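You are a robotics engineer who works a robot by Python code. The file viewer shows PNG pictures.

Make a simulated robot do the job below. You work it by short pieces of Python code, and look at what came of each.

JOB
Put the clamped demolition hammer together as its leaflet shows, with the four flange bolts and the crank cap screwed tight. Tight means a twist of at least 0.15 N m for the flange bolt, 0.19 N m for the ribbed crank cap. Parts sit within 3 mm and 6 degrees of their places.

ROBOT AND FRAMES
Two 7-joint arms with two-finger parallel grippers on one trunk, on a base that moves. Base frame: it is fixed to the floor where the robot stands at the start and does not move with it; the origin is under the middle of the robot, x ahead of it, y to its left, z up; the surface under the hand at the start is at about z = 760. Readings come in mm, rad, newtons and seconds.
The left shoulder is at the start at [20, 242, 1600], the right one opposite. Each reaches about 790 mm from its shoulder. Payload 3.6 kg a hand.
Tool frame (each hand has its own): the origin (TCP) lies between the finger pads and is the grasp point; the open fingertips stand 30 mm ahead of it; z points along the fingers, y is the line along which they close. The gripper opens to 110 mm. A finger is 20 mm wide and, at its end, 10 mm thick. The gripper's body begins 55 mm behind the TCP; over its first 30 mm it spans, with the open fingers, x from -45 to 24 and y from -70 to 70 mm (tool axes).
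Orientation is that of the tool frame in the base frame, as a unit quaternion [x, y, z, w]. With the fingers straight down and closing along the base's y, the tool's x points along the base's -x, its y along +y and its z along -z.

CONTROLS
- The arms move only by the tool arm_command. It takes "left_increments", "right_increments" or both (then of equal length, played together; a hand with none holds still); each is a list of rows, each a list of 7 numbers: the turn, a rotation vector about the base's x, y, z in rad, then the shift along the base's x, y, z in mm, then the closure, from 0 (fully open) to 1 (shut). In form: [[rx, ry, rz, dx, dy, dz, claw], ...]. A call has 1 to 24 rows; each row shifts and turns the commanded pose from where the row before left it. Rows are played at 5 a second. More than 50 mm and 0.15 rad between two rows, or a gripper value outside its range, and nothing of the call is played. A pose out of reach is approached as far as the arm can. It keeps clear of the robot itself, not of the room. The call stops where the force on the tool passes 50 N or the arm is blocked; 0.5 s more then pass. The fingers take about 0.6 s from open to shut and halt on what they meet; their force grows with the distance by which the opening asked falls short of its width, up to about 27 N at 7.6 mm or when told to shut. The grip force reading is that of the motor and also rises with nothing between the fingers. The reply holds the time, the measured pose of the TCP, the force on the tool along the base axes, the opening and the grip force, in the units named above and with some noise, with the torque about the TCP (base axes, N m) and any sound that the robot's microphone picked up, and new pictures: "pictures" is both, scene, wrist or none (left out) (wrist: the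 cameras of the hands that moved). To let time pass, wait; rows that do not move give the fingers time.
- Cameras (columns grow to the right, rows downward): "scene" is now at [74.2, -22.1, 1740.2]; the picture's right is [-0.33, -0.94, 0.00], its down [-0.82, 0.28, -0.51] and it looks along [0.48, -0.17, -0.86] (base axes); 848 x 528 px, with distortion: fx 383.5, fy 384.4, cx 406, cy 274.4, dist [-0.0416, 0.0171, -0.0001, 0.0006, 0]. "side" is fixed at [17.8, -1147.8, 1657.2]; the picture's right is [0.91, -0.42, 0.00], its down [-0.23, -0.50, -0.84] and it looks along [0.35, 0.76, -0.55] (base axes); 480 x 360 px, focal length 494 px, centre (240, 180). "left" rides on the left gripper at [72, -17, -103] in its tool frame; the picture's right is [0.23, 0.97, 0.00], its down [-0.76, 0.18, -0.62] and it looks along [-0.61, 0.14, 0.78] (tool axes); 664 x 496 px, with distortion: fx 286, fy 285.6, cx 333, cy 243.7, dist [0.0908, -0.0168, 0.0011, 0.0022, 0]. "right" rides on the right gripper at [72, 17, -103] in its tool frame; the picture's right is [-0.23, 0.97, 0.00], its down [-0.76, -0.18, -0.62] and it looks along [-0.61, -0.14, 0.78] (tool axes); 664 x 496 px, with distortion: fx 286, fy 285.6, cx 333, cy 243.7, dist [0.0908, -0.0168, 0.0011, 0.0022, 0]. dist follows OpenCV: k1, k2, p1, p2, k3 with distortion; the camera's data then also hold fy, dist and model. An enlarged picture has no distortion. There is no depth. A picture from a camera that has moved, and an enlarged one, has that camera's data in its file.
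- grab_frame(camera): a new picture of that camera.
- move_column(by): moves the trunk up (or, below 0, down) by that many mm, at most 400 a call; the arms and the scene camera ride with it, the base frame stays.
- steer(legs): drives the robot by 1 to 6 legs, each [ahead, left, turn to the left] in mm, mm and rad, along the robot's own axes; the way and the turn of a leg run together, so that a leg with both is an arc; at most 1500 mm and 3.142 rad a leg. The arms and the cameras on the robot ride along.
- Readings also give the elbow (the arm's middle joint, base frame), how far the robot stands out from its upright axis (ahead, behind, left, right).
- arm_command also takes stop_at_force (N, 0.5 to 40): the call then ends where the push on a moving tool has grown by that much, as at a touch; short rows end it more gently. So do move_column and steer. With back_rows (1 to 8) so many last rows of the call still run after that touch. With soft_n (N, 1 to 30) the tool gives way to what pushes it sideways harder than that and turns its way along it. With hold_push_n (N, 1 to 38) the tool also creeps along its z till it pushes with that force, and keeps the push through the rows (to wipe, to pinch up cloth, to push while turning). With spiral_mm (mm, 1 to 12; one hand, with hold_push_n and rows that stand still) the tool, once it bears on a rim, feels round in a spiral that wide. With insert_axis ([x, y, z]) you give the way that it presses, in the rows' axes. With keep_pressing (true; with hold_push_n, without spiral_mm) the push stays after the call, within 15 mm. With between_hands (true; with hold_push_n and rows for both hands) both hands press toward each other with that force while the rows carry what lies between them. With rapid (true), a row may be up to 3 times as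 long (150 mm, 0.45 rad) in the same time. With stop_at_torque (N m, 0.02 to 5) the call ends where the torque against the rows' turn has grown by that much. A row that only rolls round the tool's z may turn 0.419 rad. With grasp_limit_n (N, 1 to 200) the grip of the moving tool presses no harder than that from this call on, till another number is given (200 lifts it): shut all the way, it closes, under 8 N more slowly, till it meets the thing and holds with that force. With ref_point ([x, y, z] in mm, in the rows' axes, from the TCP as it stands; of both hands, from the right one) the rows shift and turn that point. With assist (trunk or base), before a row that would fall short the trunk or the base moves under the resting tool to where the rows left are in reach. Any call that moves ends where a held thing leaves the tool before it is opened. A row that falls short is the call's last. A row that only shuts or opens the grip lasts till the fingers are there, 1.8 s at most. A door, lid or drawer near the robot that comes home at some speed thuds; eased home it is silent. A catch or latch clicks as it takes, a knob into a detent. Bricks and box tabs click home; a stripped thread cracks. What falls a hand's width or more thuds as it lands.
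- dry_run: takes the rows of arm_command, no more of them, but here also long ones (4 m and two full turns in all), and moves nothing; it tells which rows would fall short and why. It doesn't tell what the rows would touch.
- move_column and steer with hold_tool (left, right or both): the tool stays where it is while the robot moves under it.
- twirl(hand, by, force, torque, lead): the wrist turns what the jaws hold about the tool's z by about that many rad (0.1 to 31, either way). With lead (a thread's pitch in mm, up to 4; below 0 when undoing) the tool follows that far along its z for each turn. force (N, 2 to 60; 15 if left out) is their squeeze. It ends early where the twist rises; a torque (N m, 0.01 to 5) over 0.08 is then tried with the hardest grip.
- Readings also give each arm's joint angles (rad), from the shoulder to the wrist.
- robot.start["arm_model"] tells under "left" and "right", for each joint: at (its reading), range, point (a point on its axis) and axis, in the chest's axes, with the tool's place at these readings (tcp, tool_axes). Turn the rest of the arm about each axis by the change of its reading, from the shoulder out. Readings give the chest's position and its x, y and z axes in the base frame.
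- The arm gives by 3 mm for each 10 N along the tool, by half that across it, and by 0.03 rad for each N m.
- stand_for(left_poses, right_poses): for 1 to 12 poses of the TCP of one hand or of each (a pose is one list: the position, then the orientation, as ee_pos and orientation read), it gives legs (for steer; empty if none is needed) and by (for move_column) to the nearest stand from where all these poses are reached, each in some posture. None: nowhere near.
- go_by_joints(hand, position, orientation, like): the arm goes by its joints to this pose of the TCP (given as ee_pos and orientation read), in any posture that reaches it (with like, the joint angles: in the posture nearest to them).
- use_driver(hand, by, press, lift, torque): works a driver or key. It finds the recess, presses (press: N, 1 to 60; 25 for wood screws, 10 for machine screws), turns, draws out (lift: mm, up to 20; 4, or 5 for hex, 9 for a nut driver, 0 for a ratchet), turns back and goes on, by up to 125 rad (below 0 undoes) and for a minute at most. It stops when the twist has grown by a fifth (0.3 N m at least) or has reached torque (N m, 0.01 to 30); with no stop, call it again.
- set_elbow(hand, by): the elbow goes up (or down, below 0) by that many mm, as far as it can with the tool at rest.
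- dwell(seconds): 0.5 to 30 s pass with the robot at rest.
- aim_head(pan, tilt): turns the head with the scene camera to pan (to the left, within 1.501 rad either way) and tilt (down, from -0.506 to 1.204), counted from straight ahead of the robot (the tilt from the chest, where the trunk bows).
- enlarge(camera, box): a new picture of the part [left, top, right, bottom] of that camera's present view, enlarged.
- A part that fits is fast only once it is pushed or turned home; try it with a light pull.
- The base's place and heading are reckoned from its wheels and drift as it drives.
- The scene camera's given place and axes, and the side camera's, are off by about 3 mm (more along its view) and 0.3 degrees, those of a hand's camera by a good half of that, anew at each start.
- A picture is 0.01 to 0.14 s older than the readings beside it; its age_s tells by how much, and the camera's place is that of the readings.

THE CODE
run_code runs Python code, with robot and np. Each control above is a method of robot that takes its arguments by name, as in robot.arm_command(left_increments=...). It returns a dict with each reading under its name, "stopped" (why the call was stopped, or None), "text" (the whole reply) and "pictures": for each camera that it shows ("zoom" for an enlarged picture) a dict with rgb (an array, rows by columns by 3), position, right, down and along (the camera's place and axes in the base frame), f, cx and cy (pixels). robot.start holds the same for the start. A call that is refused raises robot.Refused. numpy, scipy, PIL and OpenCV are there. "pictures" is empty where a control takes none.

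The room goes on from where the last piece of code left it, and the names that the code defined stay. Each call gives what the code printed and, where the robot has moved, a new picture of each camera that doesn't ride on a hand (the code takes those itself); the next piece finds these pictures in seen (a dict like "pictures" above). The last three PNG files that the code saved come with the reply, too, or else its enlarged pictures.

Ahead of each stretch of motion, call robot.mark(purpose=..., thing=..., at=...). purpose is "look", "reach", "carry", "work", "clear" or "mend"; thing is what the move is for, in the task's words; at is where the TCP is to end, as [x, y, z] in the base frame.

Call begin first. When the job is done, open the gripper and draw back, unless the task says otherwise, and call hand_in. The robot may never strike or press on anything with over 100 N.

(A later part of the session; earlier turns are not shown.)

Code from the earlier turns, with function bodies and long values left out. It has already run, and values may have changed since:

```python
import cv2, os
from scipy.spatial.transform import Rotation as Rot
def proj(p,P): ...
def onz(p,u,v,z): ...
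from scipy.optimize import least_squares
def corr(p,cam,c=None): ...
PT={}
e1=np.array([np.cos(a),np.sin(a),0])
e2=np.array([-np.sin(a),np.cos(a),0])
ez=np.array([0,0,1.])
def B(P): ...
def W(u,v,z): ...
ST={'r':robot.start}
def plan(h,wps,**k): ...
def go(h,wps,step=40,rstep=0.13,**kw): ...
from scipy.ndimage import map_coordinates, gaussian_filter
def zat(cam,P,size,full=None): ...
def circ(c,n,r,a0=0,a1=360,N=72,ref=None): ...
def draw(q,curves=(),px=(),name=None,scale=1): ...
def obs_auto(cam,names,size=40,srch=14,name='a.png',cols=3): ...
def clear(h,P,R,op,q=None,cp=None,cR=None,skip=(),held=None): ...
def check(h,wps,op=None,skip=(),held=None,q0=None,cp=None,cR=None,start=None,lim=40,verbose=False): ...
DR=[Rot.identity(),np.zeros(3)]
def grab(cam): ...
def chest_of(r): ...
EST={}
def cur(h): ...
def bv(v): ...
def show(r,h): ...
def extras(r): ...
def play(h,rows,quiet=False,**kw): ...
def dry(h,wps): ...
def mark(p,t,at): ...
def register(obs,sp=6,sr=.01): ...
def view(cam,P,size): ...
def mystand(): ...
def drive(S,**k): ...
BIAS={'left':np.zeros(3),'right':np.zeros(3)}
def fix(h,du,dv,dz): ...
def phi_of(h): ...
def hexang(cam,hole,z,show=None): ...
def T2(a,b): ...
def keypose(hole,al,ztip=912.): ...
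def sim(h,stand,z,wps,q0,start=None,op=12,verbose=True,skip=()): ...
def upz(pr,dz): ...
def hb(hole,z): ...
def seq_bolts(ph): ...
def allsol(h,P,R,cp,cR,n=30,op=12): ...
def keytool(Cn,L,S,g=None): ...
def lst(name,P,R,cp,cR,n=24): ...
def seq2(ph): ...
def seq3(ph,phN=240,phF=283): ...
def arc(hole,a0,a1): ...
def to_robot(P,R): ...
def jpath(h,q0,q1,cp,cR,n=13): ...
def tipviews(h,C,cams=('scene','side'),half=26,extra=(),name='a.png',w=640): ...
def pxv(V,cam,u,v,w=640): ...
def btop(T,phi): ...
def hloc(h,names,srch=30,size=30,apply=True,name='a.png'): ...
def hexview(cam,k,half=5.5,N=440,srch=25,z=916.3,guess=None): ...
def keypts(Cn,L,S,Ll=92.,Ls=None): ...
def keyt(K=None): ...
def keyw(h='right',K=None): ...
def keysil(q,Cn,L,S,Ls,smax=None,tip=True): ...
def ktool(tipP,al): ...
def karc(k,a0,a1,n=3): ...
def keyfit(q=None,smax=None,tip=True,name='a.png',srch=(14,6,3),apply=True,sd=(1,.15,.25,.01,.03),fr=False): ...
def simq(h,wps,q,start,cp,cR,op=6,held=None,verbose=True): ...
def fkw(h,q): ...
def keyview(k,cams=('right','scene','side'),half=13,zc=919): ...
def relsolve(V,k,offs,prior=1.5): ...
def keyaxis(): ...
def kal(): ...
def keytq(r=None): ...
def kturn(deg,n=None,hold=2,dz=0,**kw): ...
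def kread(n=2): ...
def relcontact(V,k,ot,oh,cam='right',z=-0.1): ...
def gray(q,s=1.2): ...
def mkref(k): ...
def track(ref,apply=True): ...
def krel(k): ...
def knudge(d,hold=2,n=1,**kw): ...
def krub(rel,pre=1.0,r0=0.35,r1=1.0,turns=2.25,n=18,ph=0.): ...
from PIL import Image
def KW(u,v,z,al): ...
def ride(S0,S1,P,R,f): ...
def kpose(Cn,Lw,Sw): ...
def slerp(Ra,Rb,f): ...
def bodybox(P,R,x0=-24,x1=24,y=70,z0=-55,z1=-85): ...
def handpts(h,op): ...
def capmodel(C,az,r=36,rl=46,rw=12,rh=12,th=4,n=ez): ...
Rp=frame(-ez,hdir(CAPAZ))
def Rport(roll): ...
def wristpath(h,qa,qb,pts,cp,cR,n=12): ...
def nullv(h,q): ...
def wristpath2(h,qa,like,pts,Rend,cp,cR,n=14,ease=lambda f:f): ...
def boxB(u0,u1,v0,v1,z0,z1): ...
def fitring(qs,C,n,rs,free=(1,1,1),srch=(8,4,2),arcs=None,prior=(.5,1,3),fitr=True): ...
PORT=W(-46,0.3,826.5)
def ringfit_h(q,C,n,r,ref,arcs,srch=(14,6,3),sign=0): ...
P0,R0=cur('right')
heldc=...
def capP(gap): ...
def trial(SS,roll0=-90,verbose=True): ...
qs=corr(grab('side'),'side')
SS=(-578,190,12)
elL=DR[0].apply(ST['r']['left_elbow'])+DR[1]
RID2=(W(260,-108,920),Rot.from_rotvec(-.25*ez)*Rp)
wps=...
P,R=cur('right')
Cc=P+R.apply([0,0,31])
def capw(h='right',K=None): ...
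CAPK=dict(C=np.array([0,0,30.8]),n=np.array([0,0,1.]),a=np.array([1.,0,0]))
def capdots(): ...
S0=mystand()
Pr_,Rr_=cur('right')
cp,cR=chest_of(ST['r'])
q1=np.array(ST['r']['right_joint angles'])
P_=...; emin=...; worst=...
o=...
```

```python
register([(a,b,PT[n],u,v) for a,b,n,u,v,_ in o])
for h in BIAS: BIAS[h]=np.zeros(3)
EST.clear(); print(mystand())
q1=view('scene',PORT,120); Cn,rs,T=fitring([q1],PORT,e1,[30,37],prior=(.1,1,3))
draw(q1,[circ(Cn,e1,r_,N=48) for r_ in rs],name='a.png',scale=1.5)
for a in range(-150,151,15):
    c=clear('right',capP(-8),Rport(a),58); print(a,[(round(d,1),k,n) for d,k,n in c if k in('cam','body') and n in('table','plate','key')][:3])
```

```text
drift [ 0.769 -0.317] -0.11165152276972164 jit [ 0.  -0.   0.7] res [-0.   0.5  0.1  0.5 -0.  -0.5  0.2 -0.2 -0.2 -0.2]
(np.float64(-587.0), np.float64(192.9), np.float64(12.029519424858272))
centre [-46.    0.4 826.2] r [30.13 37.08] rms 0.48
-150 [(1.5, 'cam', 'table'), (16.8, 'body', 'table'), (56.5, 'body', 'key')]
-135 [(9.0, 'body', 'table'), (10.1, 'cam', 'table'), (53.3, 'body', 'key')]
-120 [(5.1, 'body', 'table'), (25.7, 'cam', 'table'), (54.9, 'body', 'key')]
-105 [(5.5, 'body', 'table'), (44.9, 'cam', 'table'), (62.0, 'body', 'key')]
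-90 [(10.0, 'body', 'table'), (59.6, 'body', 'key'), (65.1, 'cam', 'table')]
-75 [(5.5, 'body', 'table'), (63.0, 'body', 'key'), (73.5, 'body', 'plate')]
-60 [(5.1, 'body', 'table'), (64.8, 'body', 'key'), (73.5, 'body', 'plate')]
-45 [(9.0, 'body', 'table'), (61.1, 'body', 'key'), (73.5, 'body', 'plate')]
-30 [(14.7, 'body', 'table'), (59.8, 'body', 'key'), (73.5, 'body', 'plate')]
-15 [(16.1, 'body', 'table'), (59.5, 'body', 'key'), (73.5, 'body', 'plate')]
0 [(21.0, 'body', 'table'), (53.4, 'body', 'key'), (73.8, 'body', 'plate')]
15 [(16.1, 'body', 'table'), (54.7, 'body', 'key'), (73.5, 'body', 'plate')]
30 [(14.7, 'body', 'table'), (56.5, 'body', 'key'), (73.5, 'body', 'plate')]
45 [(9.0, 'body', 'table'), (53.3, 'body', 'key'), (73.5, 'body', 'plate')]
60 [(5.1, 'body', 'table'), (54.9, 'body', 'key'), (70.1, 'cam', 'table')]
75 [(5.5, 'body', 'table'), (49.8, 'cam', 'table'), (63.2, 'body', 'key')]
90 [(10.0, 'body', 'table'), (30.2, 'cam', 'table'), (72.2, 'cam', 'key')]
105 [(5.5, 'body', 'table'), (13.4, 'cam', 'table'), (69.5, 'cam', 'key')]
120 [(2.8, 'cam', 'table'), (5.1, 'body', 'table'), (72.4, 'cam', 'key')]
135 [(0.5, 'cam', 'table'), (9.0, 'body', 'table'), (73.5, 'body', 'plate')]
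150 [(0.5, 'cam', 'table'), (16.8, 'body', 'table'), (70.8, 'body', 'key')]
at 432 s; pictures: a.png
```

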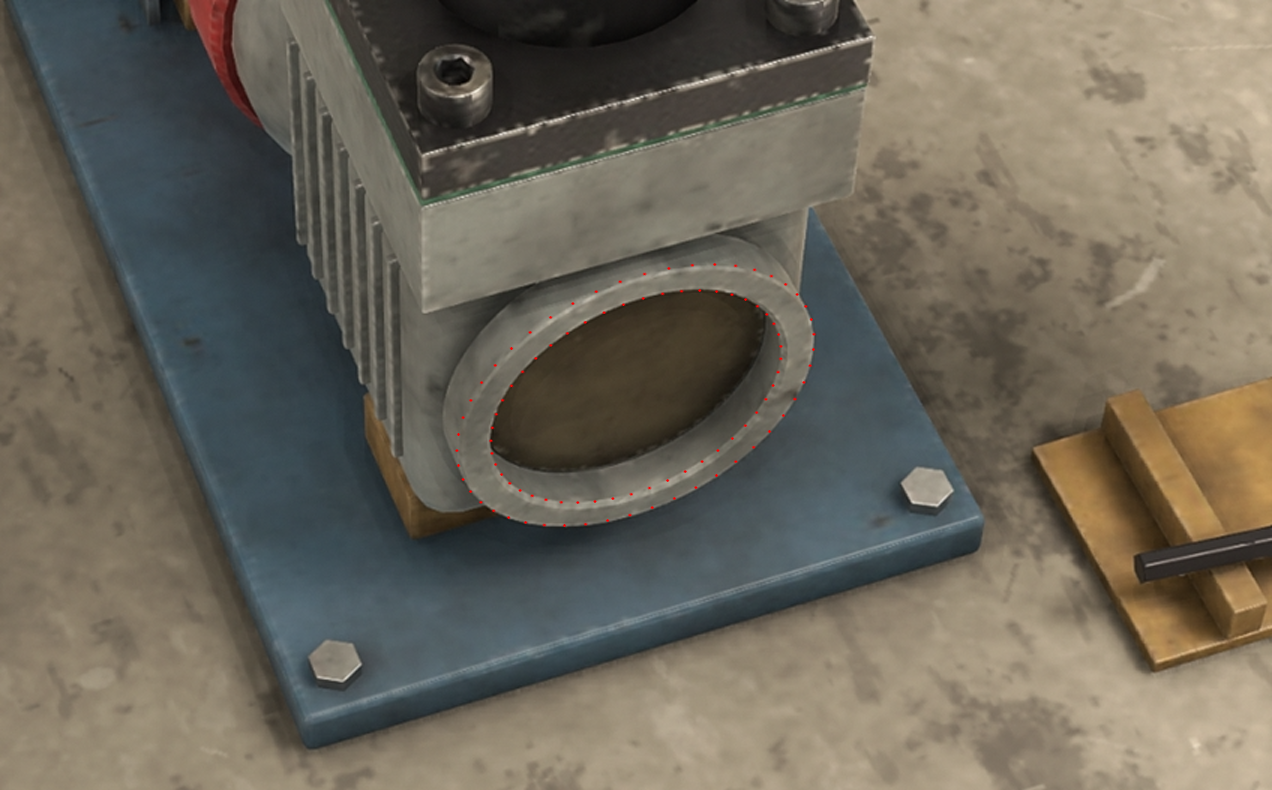

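```python
PORT=W(-46,0.3,826.4)
CAPK['C']=np.array([0,0,31.4])
def capP(gap): return PORT-(42.9+gap)*e1
P_,R_=cur('right'); cp,cR=chest_of(ST['r']); q1=np.array(ST['r']['right_joint angles']); Re=Rport(-100)
ww=[('a',W(-112,-135,893),slerp(R_,Re,.4)),('b',W(-132,-50,858),slerp(R_,Re,.8)),('c',capP(28)+6*ez-6*e2,Re),('d',capP(14)+1*ez,Re)]
o,q2=simq('right',ww+[('in',capP(-8),Re)]+[('r%d'%a,capP(-8),Rport(a)) for a in (0,80)],q1,(P_,R_),cp,cR,op=12,held=heldc)
wps=[(a,b,1.) for _,a,b in ww]; wps[-1]=(*wps[-1],2)
check('right',wps,op=12,held=heldc,lim=45); dry('right',wps+[(capP(-8),Re,1.),(capP(-8),Rport(-10),1.),(capP(-8),Rport(80),1.)]); print(len(plan('right',wps,step=35,rstep=.13)))
```

```text
a         e 0.000 torso  223 mg 0.39 st 0.07 [ 0.66  1.16 -1.13  2.12  0.98 -2.04 -1.35] (61, 'body', 'barrel')
b         e 0.000 torso  149 mg 0.38 st 0.08 [ 0.68  0.91 -1.69  1.96  0.1  -2.21 -1.65] (59, 'body', 'table')
c         e 0.000 torso  150 mg 0.54 st 0.06 [ 0.84  0.78 -2.02  1.7  -0.21 -2.09 -1.84] (14, 'body', 'table')
d         e 0.000 torso  186 mg 0.54 st 0.03 [ 0.85  0.75 -2.03  1.65 -0.2  -2.05 -1.85] (9, 'body', 'table')
in        e 0.001 torso  186 mg 0.53 st 0.03 [ 0.9   0.73 -2.04  1.6  -0.2  -1.99 -1.85] (6, 'body', 'table')
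r0        e 0.000 torso  182 mg 0.55 st 0.08 [ 0.64  0.78 -1.66  1.6  -0.5  -1.75 -0.34] (5, 'body', 'table')
r80       e 0.000 torso  175 mg 0.91 st 0.08 [ 0.45  0.78 -1.39  1.6  -0.69 -1.58  0.92] (5, 'body', 'table')
ik err 0.000 q [ 0.85  0.75 -2.02  1.65 -0.21 -2.05 -1.85]
   ('body', 'table') (8.8, [-103.0, 0.0, 827.0])
   ('held', 'house') (11.4, [-103.0, 0.0, 827.0])
   ('held', 'plate') (18.0, [-103.0, 0.0, 827.0])
   ('fing', 'house') (23.9, [-103.0, 0.0, 827.0])
   ('held', 'table') (31.5, [-103.0, 0.0, 827.0])
   ('fing', 'plate') (37.5, [-103.0, 0.0, 827.0])
   ('fing', 'table') (38.7, [-103.0, 0.0, 827.0])
   ('held', 'barrel') (39.9, [-103.0, 0.0, 827.0])
17 every row is in reach
24
at 432 s; pictures: scene, side
```

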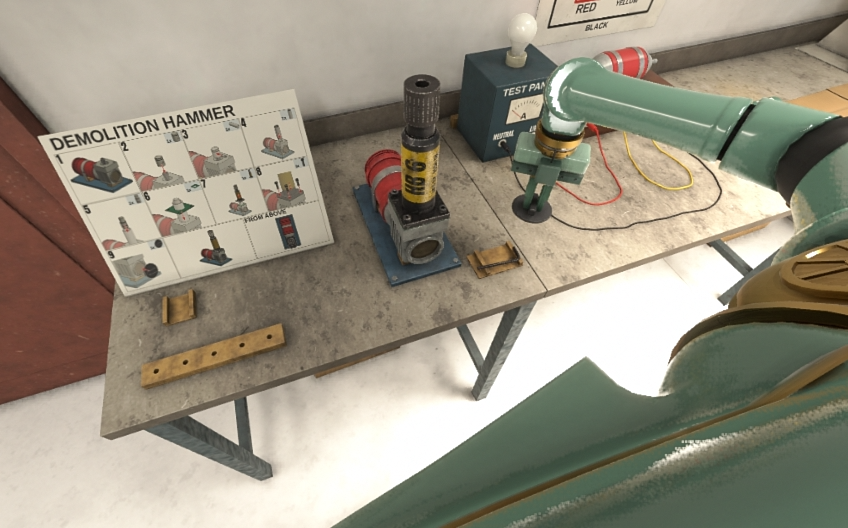

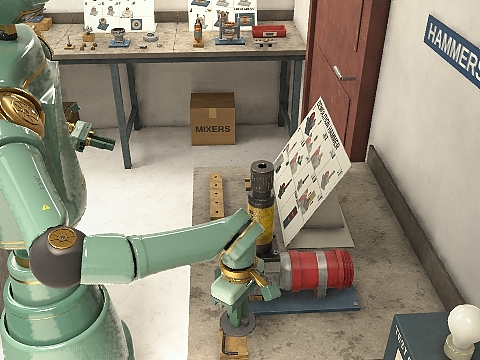

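```python
wps[-1]=(capP(14)+1.5*ez,Re,1.,2)
mark('carry','ribbed crank cap',capP(0))
r=go('right',wps,step=35,rstep=.13)
def portdots(): return [circ(PORT,e1,30.1,N=36),circ(PORT,e1,37.1,N=36)]
def capdots():
    C,n,a=capw(); return [circ(C+.8*n,n,36.4,N=36),circ(C+3.6*n,n,36.4,N=24),circ(C+11.5*n,n,29.5,N=24)]
def capviews(half=55,cams=('right','scene','side'),name='a.png'):
    C,n,a=capw(); ims=[]; Q={}
    for cam in cams:
        c=(C+PORT)/2; q=view(cam,c,2.6*half if cam!='side' else 2*half); Q[cam]=q; u,v=proj(q,c); k=q['f']/((c-q['position'])@q['along'])*half; w=640
        M=np.array([[w/(2*k),0,w/2-u*w/(2*k)],[0,w/(2*k),w/2-v*w/(2*k)]]); im=cv2.warpAffine(np.asarray(q['rgb']).astype(np.uint8),M,(w,w),flags=cv2.INTER_CUBIC); im=np.clip(255*(im/255.)**.8,0,255).astype(np.uint8)
        for cs,col in((capdots(),(255,0,0)),(portdots(),(0,255,0))):
            for a_ in proj(q,np.vstack(cs)): b=M@[a_[0],a_[1],1]; cv2.circle(im,(int(b[0]*8),int(b[1]*8)),9,col,-1,cv2.LINE_AA,3)
        ims.append(im)
    Image.fromarray(np.hstack(ims)).save(name); print('cap',B(C),'n',bv(n).round(3),'gap',round((PORT-C)@e1-11.5,1)); return Q
Q=capviews()
```

```text
right t 437.7 B [-102.5    0.1  828.1] z [ 1.    -0.001  0.001] x [ 0.001  0.985 -0.173] Fb [-0.4 -0.6 -0.6] Tb [-0.03  0.02 -0.02] open 10.9 grip 26.8 q [ 0.85  0.75 -2.02  1.65 -0.21 -2.05 -1.84] el [-272. -188. 1046.] 
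cap [-71.1   0.1 828.2] n [ 1.    -0.001  0.001] gap 13.6
at 438 s; pictures: scene, side, a.png
```

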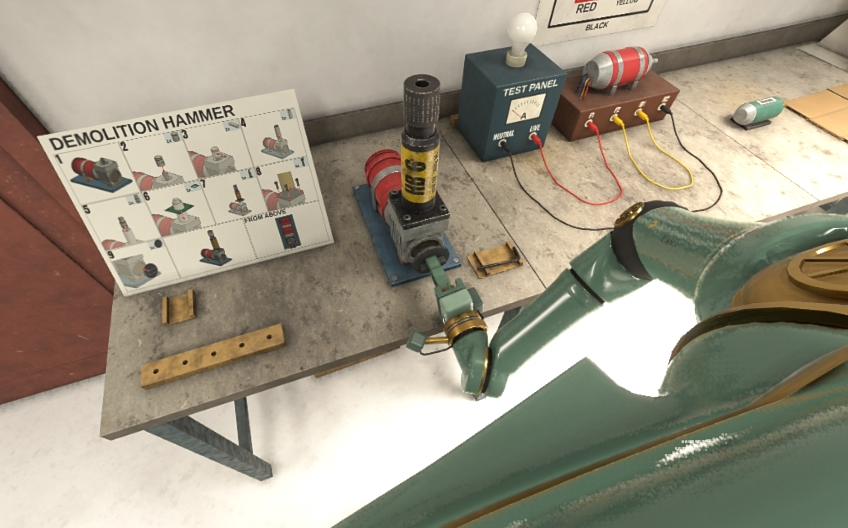

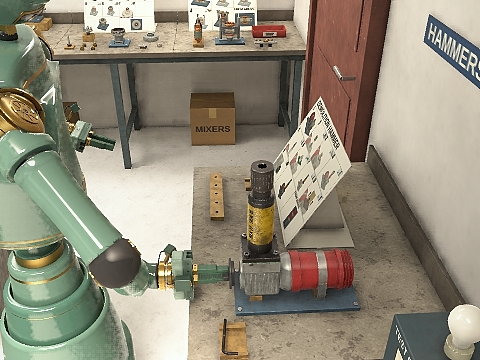

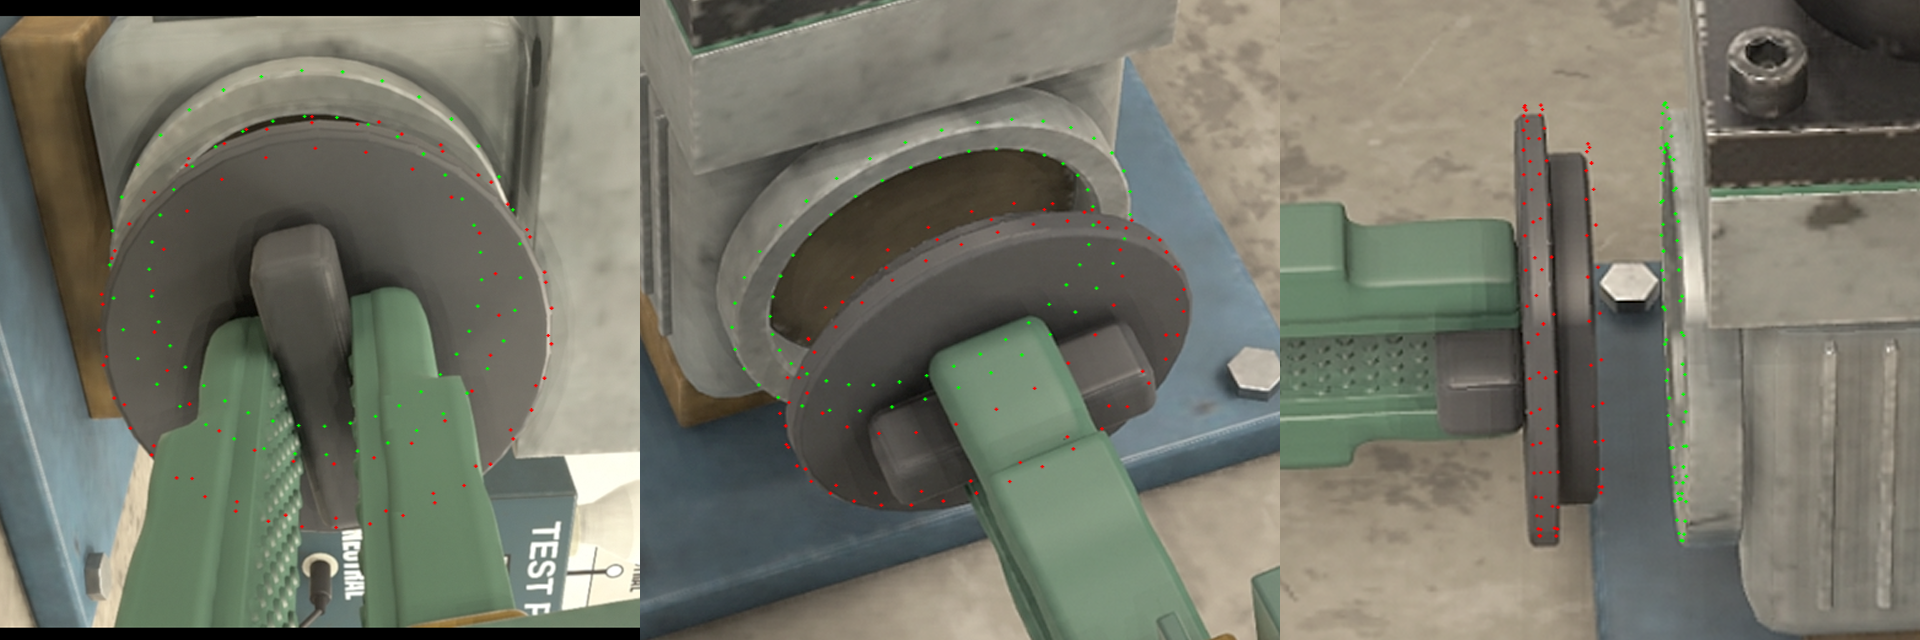

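```python
def silfit(q,C,n,r,t0,t1,keep=None,srch=(12,5,2.5),dirs=None,x0=None):
    """fit the outline of a short cylinder; returns the picture offset of its centre (px), the radius and edge points"""
    from scipy.spatial import ConvexHull
    g=gaussian_filter(np.asarray(q['rgb'],float),[1,1,0]); x=np.zeros(3) if x0 is None else np.array(x0,float); c0=proj(q,C)
    uv=proj(q,np.vstack([circ(C+t*n,n,r,N=120) for t in(t0,t1)])); uv0=uv[ConvexHull(uv).vertices]
    t=np.roll(uv0,-1,0)-np.roll(uv0,1,0); nn=np.stack([t[:,1],-t[:,0]],1); nn/=np.linalg.norm(nn,axis=1)[:,None]; nn*=np.sign(((uv0-uv0.mean(0))*nn).sum(1))[:,None]
    ang=np.degrees(np.arctan2(-nn[:,1],nn[:,0]))%360
    if keep: m=np.any([((ang-a)%360)<=((b-a)%360) for a,b in keep],0); uv0,nn=uv0[m],nn[m]
    f=lambda p: np.stack([map_coordinates(g[...,c],[p[:,1],p[:,0]],order=1,mode='nearest') for c in range(3)],1)
    for w in srch:
        uv=uv0+x[:2]+x[2]*(uv0-c0); ss=np.arange(-w,w+.01,.25); G=np.array([np.abs(f(uv+(s+1)*nn)-f(uv+(s-1)*nn)).mean(1) for s in ss]); k=G.argmax(0); wt=np.clip(G.max(0),0,15)/15; off=ss[k]; tg=uv+off[:,None]*nn
        A=np.c_[nn,((uv0-c0)*nn).sum(1)]; s=least_squares(lambda y:np.r_[wt*(A@y-off),(x[2]+y[2])*60],np.zeros(3),loss='soft_l1',f_scale=.5); x=x+s.x
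    return x[:2],r*(1+x[2]),tg,uv0+x[:2]+x[2]*(uv0-c0)
C,n,a=capw()
qs_=view('scene',C,110); d1,r1,tg,uv=silfit(qs_,C,n,36.3,.7,3.5,keep=[(310,235)]); print(d1,r1)
draw(qs_,px=[uv],curves=portdots(),name='a.png',scale=2.5); c=(proj(qs_,C)*2.5).astype(int); Image.open('a.png').crop((c[0]-480,c[1]-520,c[0]+420,c[1]+300)).save('a.png')
qd=view('side',(C+PORT)/2,110); draw(qd,curves=capdots()+portdots(),name='b.png',scale=2.5)
qh=view('right',C+12*n,140); draw(qh,curves=capdots()[:2]+portdots(),name='c.png',scale=2)
```

```text
[3.919 2.443] 36.5502900283662
at 438 s; pictures: a.png, b.png, c.png
```

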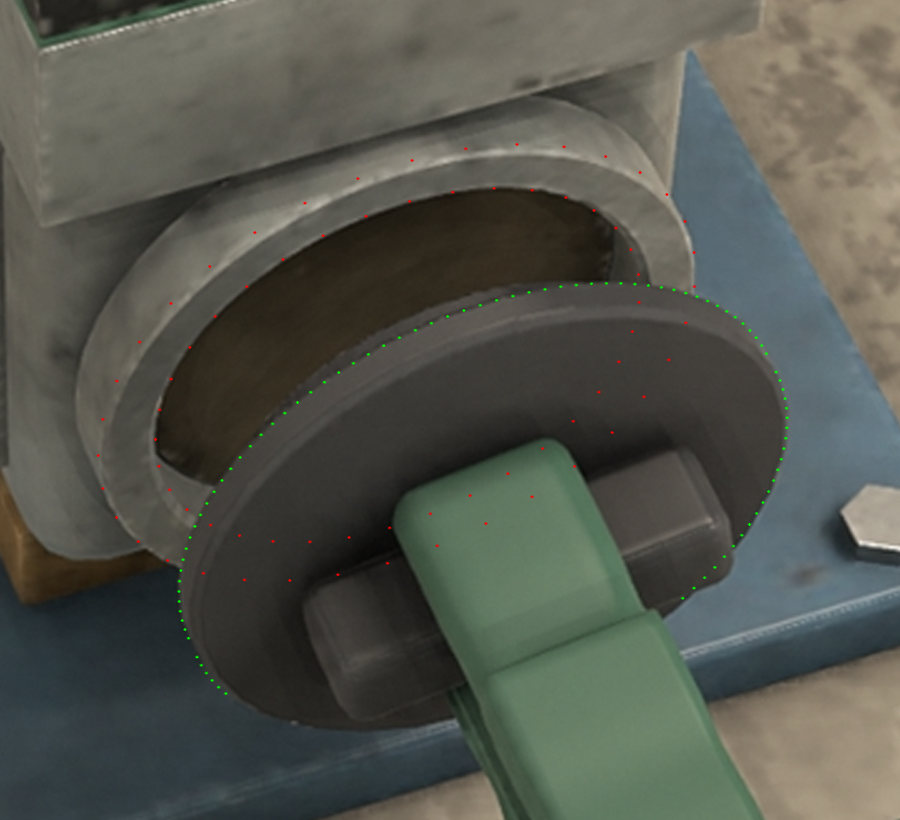

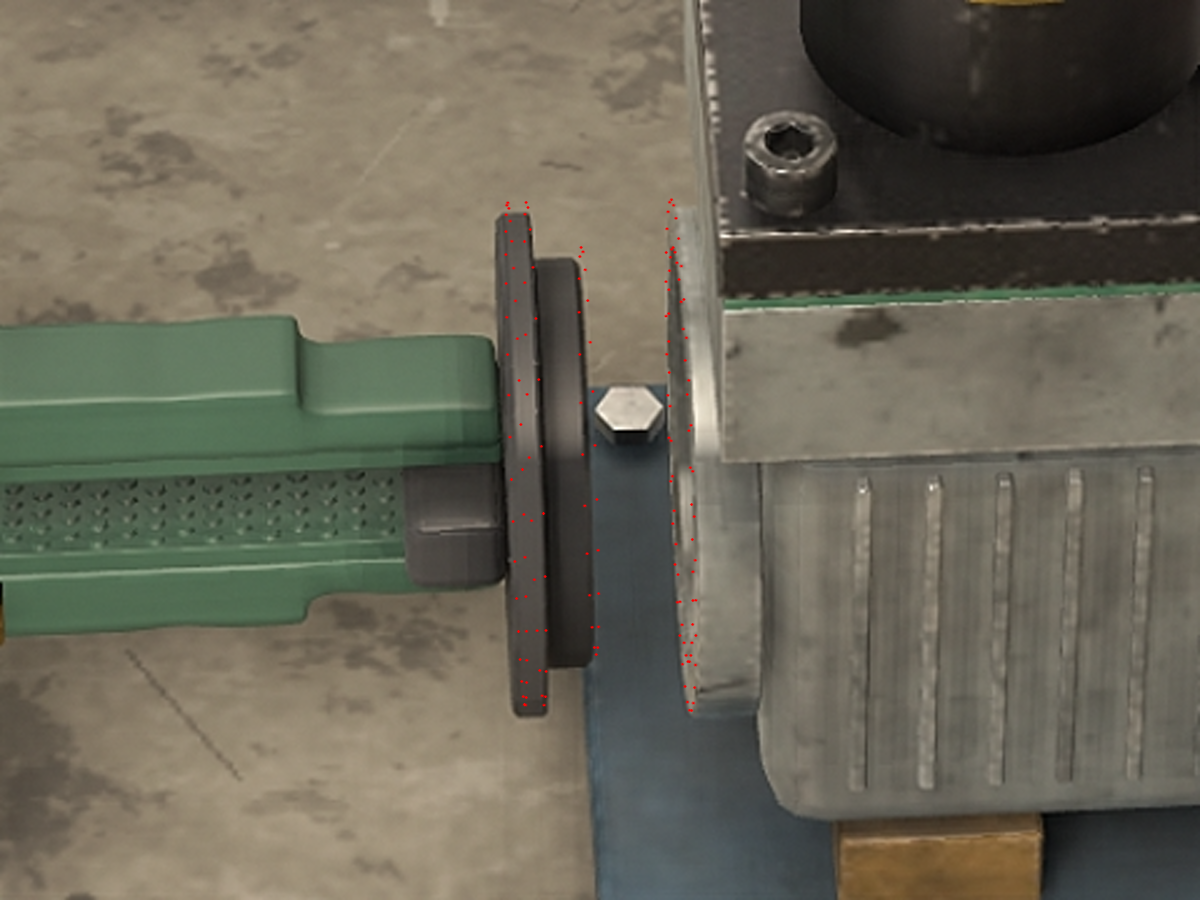

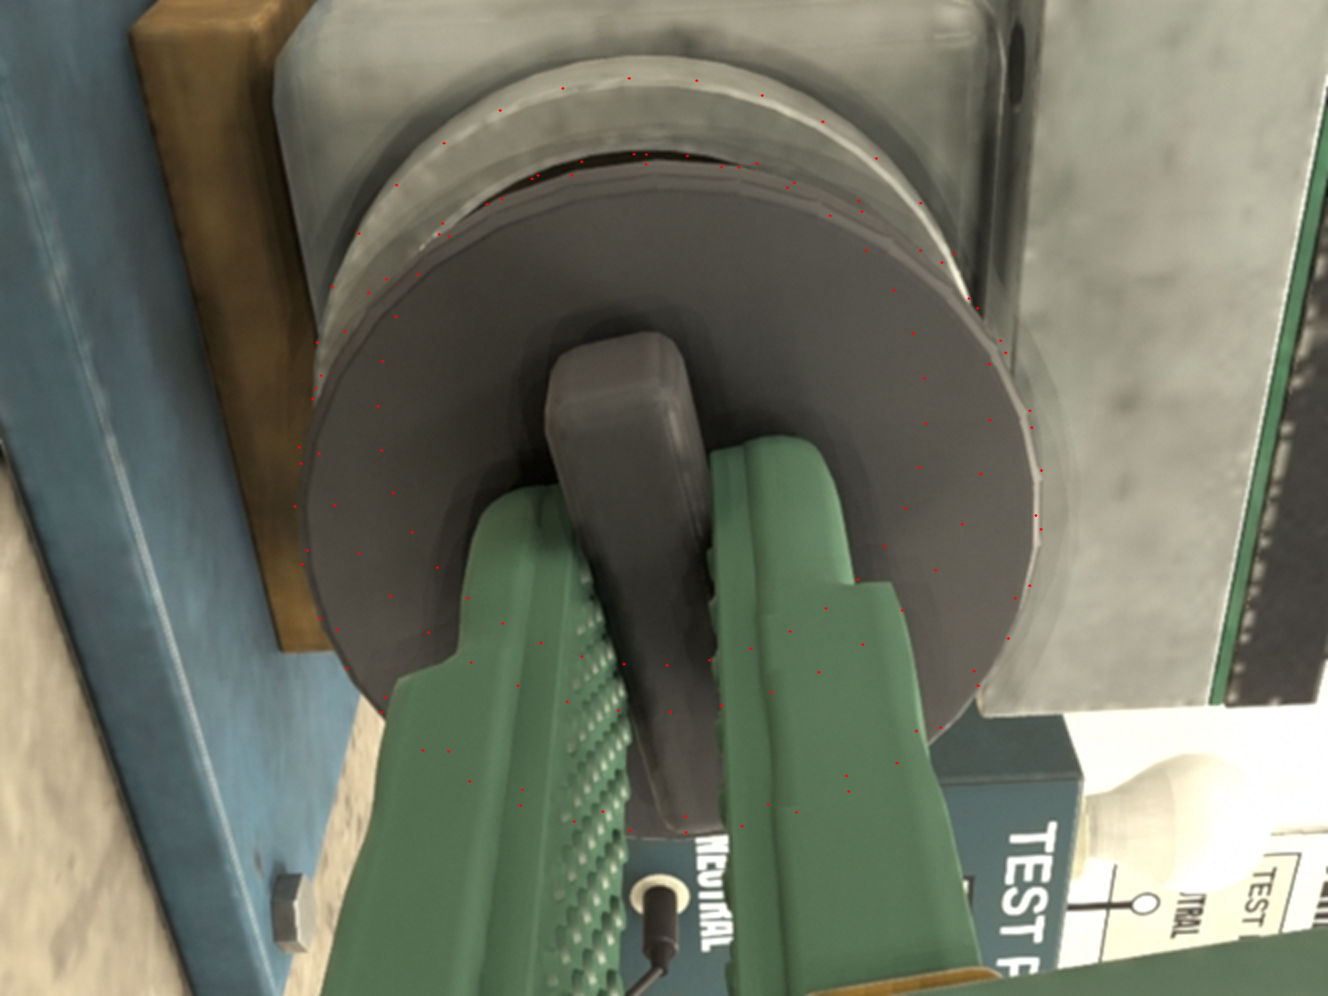

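```python
def capsolve(obs,prior=1.5):
    C,n,a=capw(); A=[];b=[]
    for q,off,sd in obs:
        J=np.stack([proj(q,C+d)-proj(q,C) for d in(e1,e2,ez)],1); A.append(J/sd); b.append(np.array(off)/sd)
    A=np.vstack(A+[np.eye(3)/prior]); b=np.concatenate(b+[np.zeros(3)]); x=np.linalg.lstsq(A,b,rcond=None)[0]
    rel=bv(C-PORT)+x; print('corr',x.round(2),'res',(A@x-b)[:-3].round(1),'sd',np.sqrt(np.diag(np.linalg.inv(A.T@A))).round(2),'cap-port',rel.round(2)); return x,rel
x,rel=capsolve([(qs_,(3.9,2.0),.8),(qd,(-1.6,1.6),.8),(qh,(2,2.5),1.5)])
```

```text
corr [-0.77 -0.63  0.07] res [-1.  -0.9 -0.5 -0.6 -1.   1.5] sd [0.21 0.18 0.21] cap-port [-25.84  -0.86   1.84]
at 438 s; pictures: none, as the robot has not moved
```

```python
fix('right',*x)
def capdots():
    C,n,a=capw(); return [circ(C+.7*n,n,36.5,N=36),circ(C+3.6*n,n,36.5,N=24),circ(C+10.6*n,n,29.6,N=24)]
def capP(gap): return PORT-(31.4+11+gap)*e1
r=play('right',plan('right',[(capP(8),Re,1.,2),(capP(2.5),Re,1.,2)])+[[0,0,0,0,0,0,1.]]*2)
def capmeas(name='a.png'):
    C,n,a=capw(); qs_=view('scene',C,110); d1,r1,tg,uv=silfit(qs_,C,n,36.5,.7,3.5,keep=[(310,235)],srch=(7,4,2.5)); print('scene',d1.round(2),round(r1,2))
    qd=view('side',(C+PORT)/2,110); qh=view('right',C+8*n,140)
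    a_=draw(qs_,px=[uv],curves=portdots(),scale=2); c=(proj(qs_,C)*2).astype(int); a_=np.pad(a_,((400,400),(400,400),(0,0)))[c[1]+400-380:c[1]+400+320,c[0]+400-330:c[0]+400+330]
    b_=draw(qd,curves=capdots()+portdots(),scale=2.5); c=(proj(qd,C)*2.5).astype(int); b_=np.pad(b_,((400,400),(400,400),(0,0)))[c[1]+50:c[1]+750,c[0]+200:c[0]+600]
    c_=draw(qh,curves=capdots()[:2]+portdots(),scale=2); c=(proj(qh,C)*2).astype(int); c_=np.pad(c_,((500,500),(500,500),(0,0)))[c[1]+500-480:c[1]+500+220,c[0]+80:c[0]+920]
    Image.fromarray(np.hstack([a_,b_,c_])).save(name); print('est cap-port',bv(C-PORT).round(2),'n',bv(n).round(3)); return qs_,qd,qh,d1
qs_,qd,qh,d1=capmeas()
```

```text
BIAS [-0.944 -0.547 -0.029]
right t 439.1 B [-90.9   0.7 826.3] z [ 1.    -0.001  0.001] x [ 0.001  0.985 -0.173] Fb [ 0.2 -0.5 -0.2] Tb [-0.02  0.01 -0.02] open 10.9 grip 27.0 q [ 0.87  0.74 -2.02  1.62 -0.21 -2.02 -1.85] el [-271. -183. 1048.] 
scene [0.26 0.92] 36.57
est cap-port [-13.52   0.34  -0.09] n [ 1.    -0.001  0.001]
at 439 s; pictures: scene, side, a.png
```

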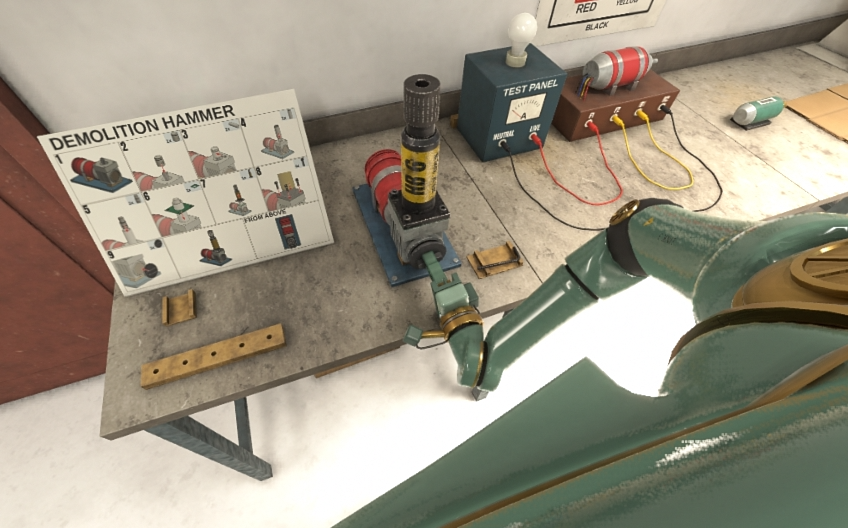

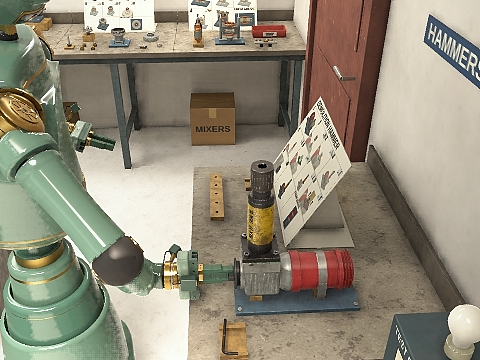

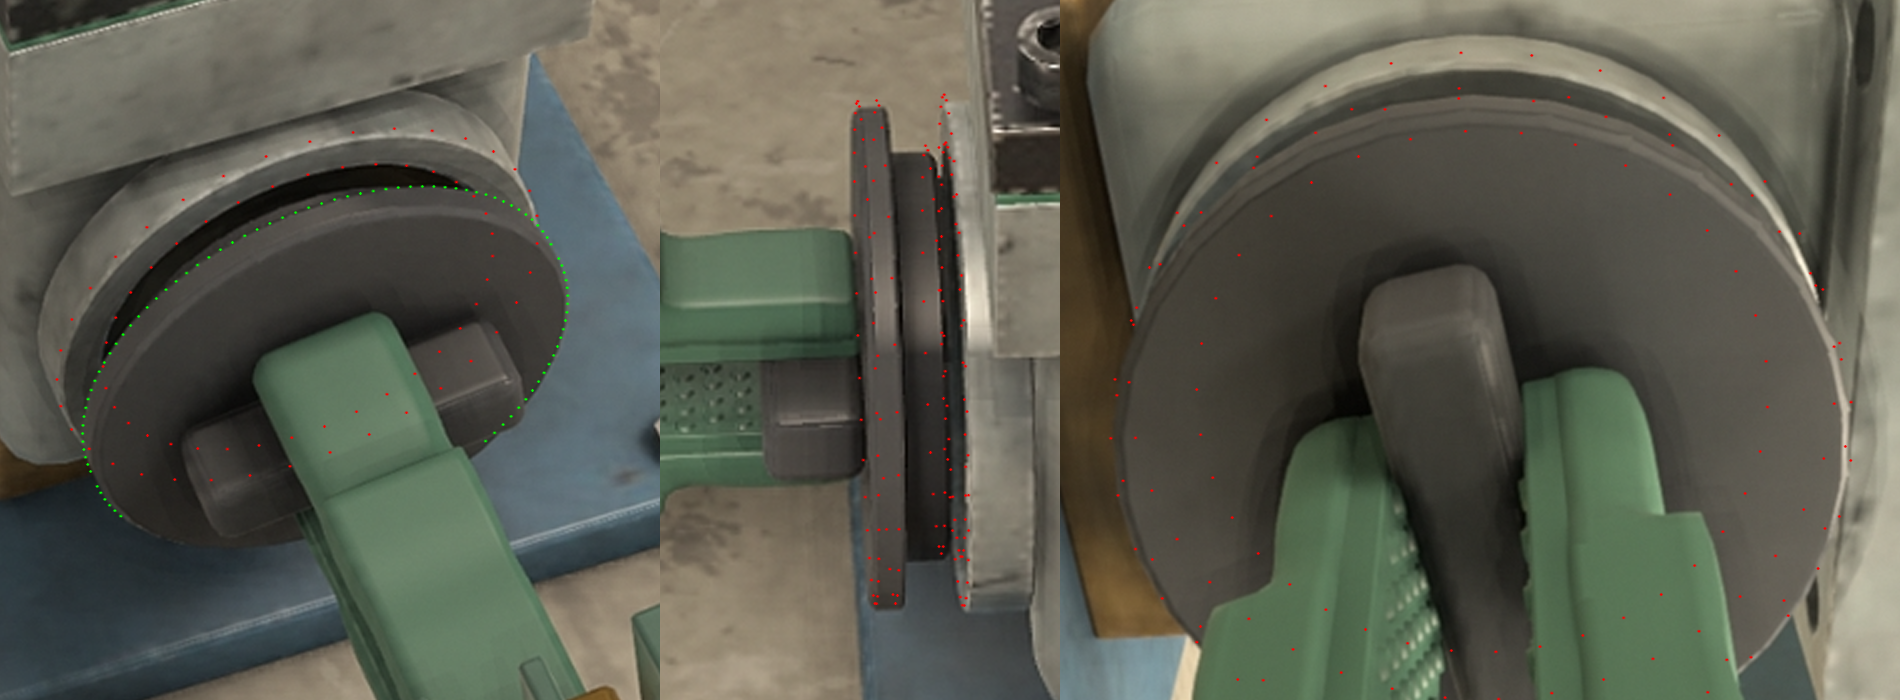

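```python
mark('work','ribbed crank cap',capP(-7))
def axrow(du=0,dv=0,dz=0,roll=0,claw=1.): return [*map(float,np.radians(roll)*e1),*map(float,du*e1+dv*e2+dz*ez),claw]
r=play('right',[axrow(0.9,-0.15,0.3)]+[axrow(1.0)]*9,stop_at_force=5)
qs_,qd,qh,d1=capmeas()
```

```text
right t 441.5 B [-84.9   0.9 826. ] z [ 1.    -0.004  0.001] x [ 0.004  0.985 -0.171] Fb [-1.5 -1.8  2. ] Tb [-0.02  0.08  0.  ] open 10.9 grip 26.9 q [ 0.88  0.74 -2.02  1.61 -0.21 -2.   -1.85] el [-268. -185. 1045.] STOP stopped in row 9 (right hand): the force on the tool changed by as much as was asked; the commanded pose now lies on the row's line, as far along as the tool got
scene [-1.42 -8.02] 36.88
est cap-port [-7.53  0.51 -0.36] n [ 1.    -0.004  0.001]
at 441 s; pictures: scene, side, a.png
```

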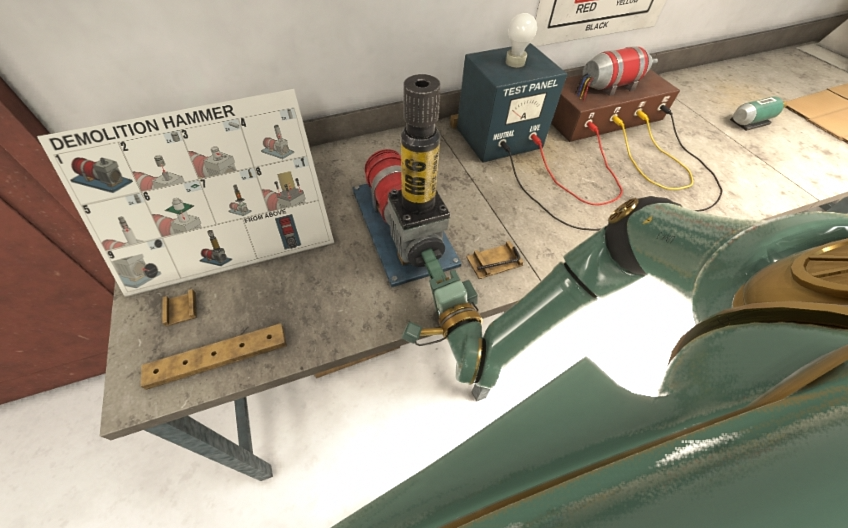

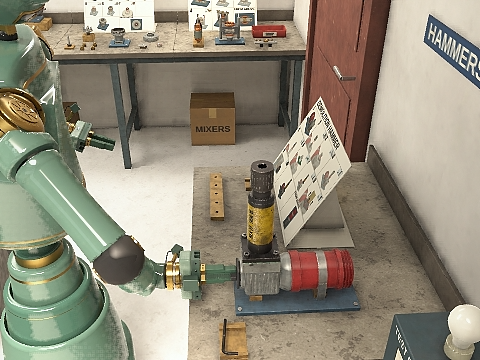

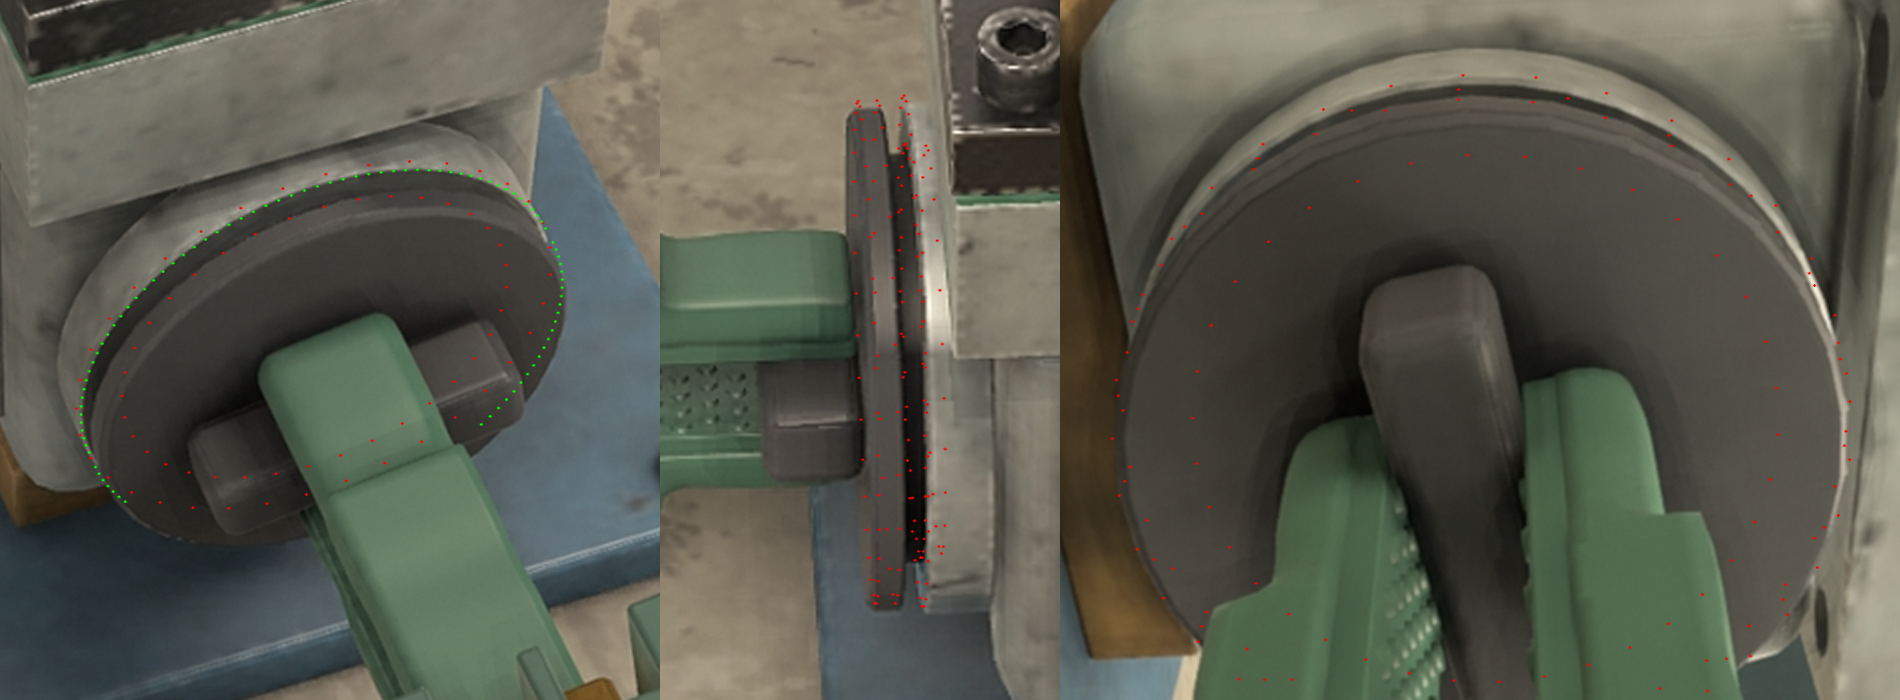

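```python
def rollang(): P,R=cur('right'); x=R.apply([1,0,0]); return np.degrees(np.arctan2(-x@e2,x@ez))
def capst(r):
    F=bv(r.get('right_mean force',r['right_wrist_force'])); T=bv(r['right_ft_torque']); P,R=cur('right')
    print('roll %.1f'%rollang(),'TCP',B(P),'F',F.round(1),'T',T.round(3),'open',r['right_opening'],'q',np.round(r['right_joint angles'],2),r['stopped'],extras(r))
r=play('right',[axrow(0,-0.25,0.35,roll=6)]+[axrow(roll=12)]*7,quiet=True,hold_push_n=4,stop_at_torque=0.15); capst(r)
qs_,qd,qh,d1=capmeas()
```

```text
roll -9.9 TCP [-84.5  -0.3 827.8] F [-3.5 -3.1  3. ] T [-0.04   0.156 -0.03 ] open 10.9 q [ 0.61  0.79 -1.62  1.61 -0.52 -1.74 -0.53] None []
scene [-5.45 -1.71] 36.68
est cap-port [-7.14 -0.66  1.44] n [ 1.    -0.003  0.   ]
at 444 s; pictures: scene, side, a.png
```

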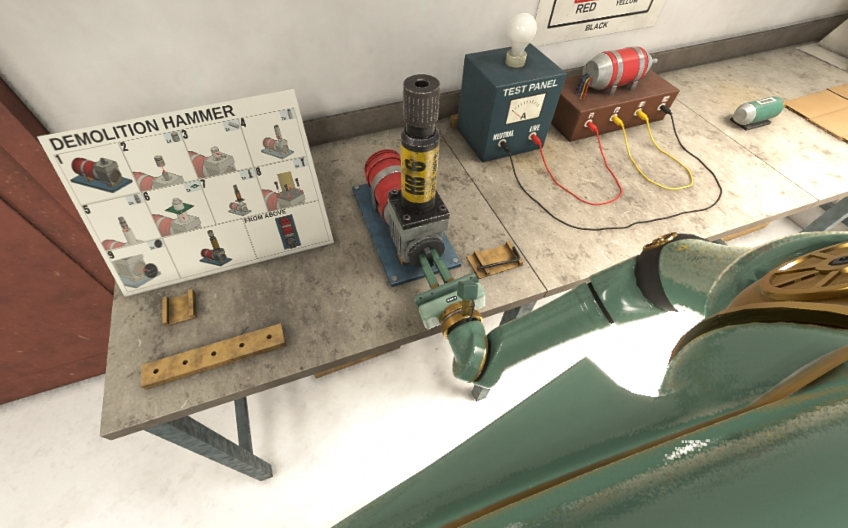

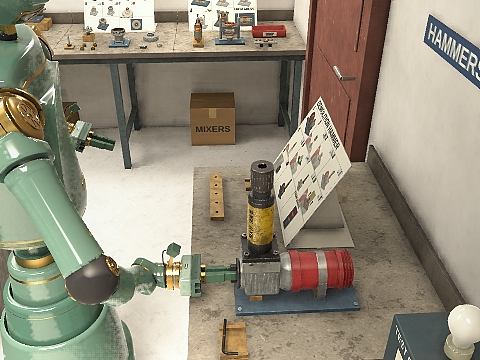

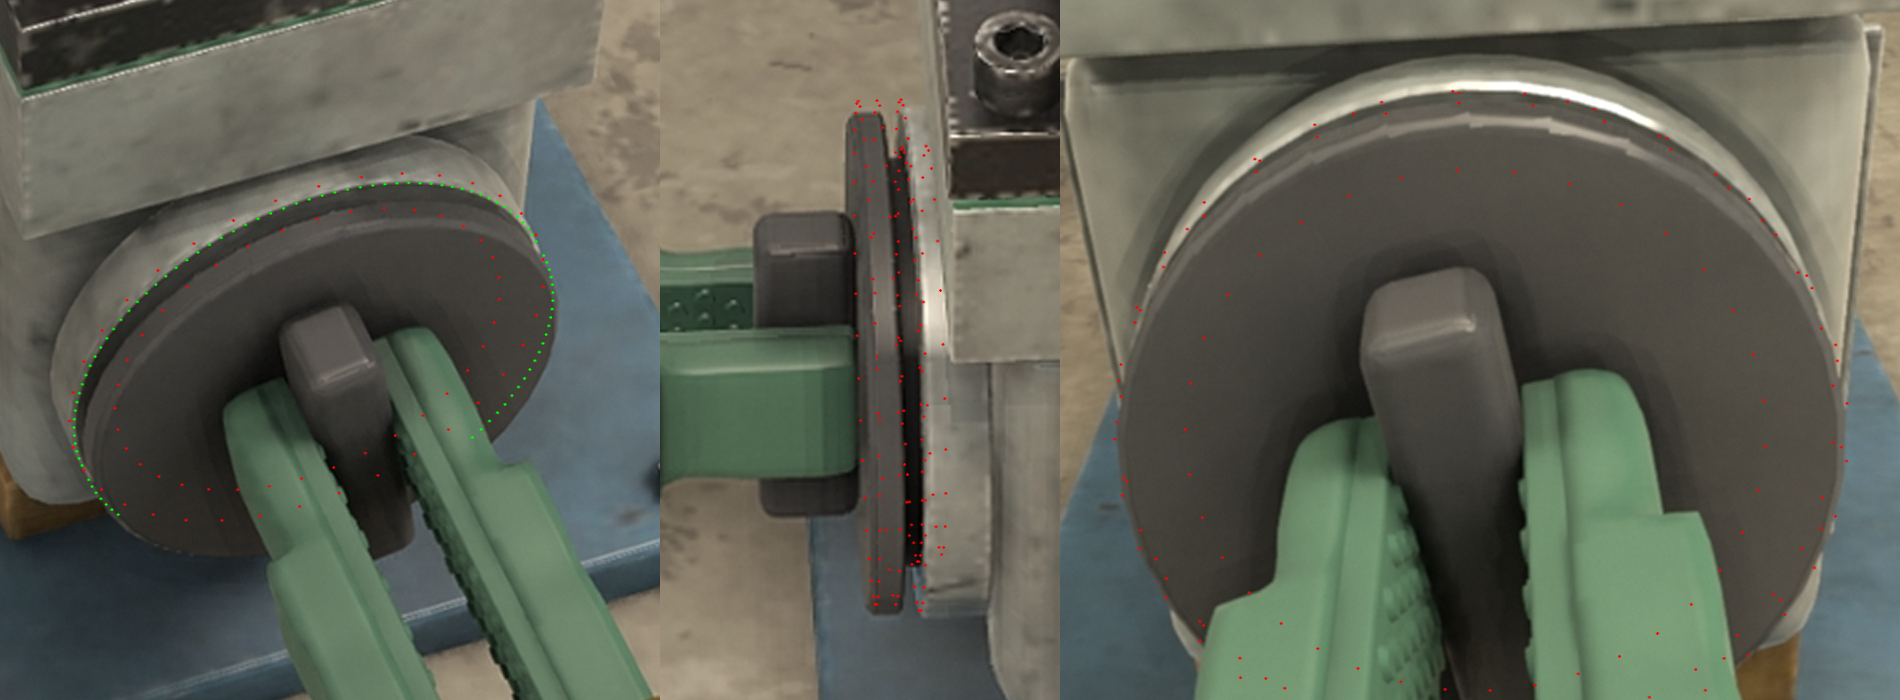

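```python
SFULL=grab('side')
def gapview(name='a.png'):
    z=zat('side',PORT-4*e1,100,SFULL); q=corr(z,'side'); g=np.asarray(q['rgb'],float).mean(2); out=[]
    for ang in (150,0):   # low and high ends of the rim as the side camera sees it
        pass
    U=np.arange(-14,4,.05); prof=[]
    d=np.cross(e1,PORT-q['position']); d/=np.linalg.norm(d); d*=np.sign(d[2])
    for s in(-34,34):
        X=PORT+s*d-0.9*d+U[:,None]*e1; uv=proj(q,X); v=map_coordinates(gaussian_filter(g,.7),[uv[:,1],uv[:,0]],order=1); dv=np.gradient(v); m=U<-2.5; out.append(U[m][np.argmin(dv[m])])
    print('outer face of disc at',np.round(out,2),'mean',round(np.mean(out),2))
    Image.fromarray(np.asarray(q['rgb']).astype(np.uint8)[:,130:350]).resize((550,900),Image.BICUBIC).save(name); return np.mean(out)
g0=gapview()
r=play('right',[axrow(0,-0.35,0.35,roll=12)]+[axrow(roll=13)]*6,quiet=True,hold_push_n=4,stop_at_torque=0.15); capst(r)
g1=gapview()
```

```text
outer face of disc at [-7.65 -8.4 ] mean -8.02
roll 80.2 TCP [-84.7  -1.8 826.6] F [-5.  -4.  -1.9] T [-0.037  0.039  0.01 ] open 10.9 q [ 0.36  0.77 -1.26  1.61 -0.78 -1.51  0.86] None []
outer face of disc at [-7.3 -8. ] mean -7.65
at 446 s; pictures: scene, side, a.png
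```

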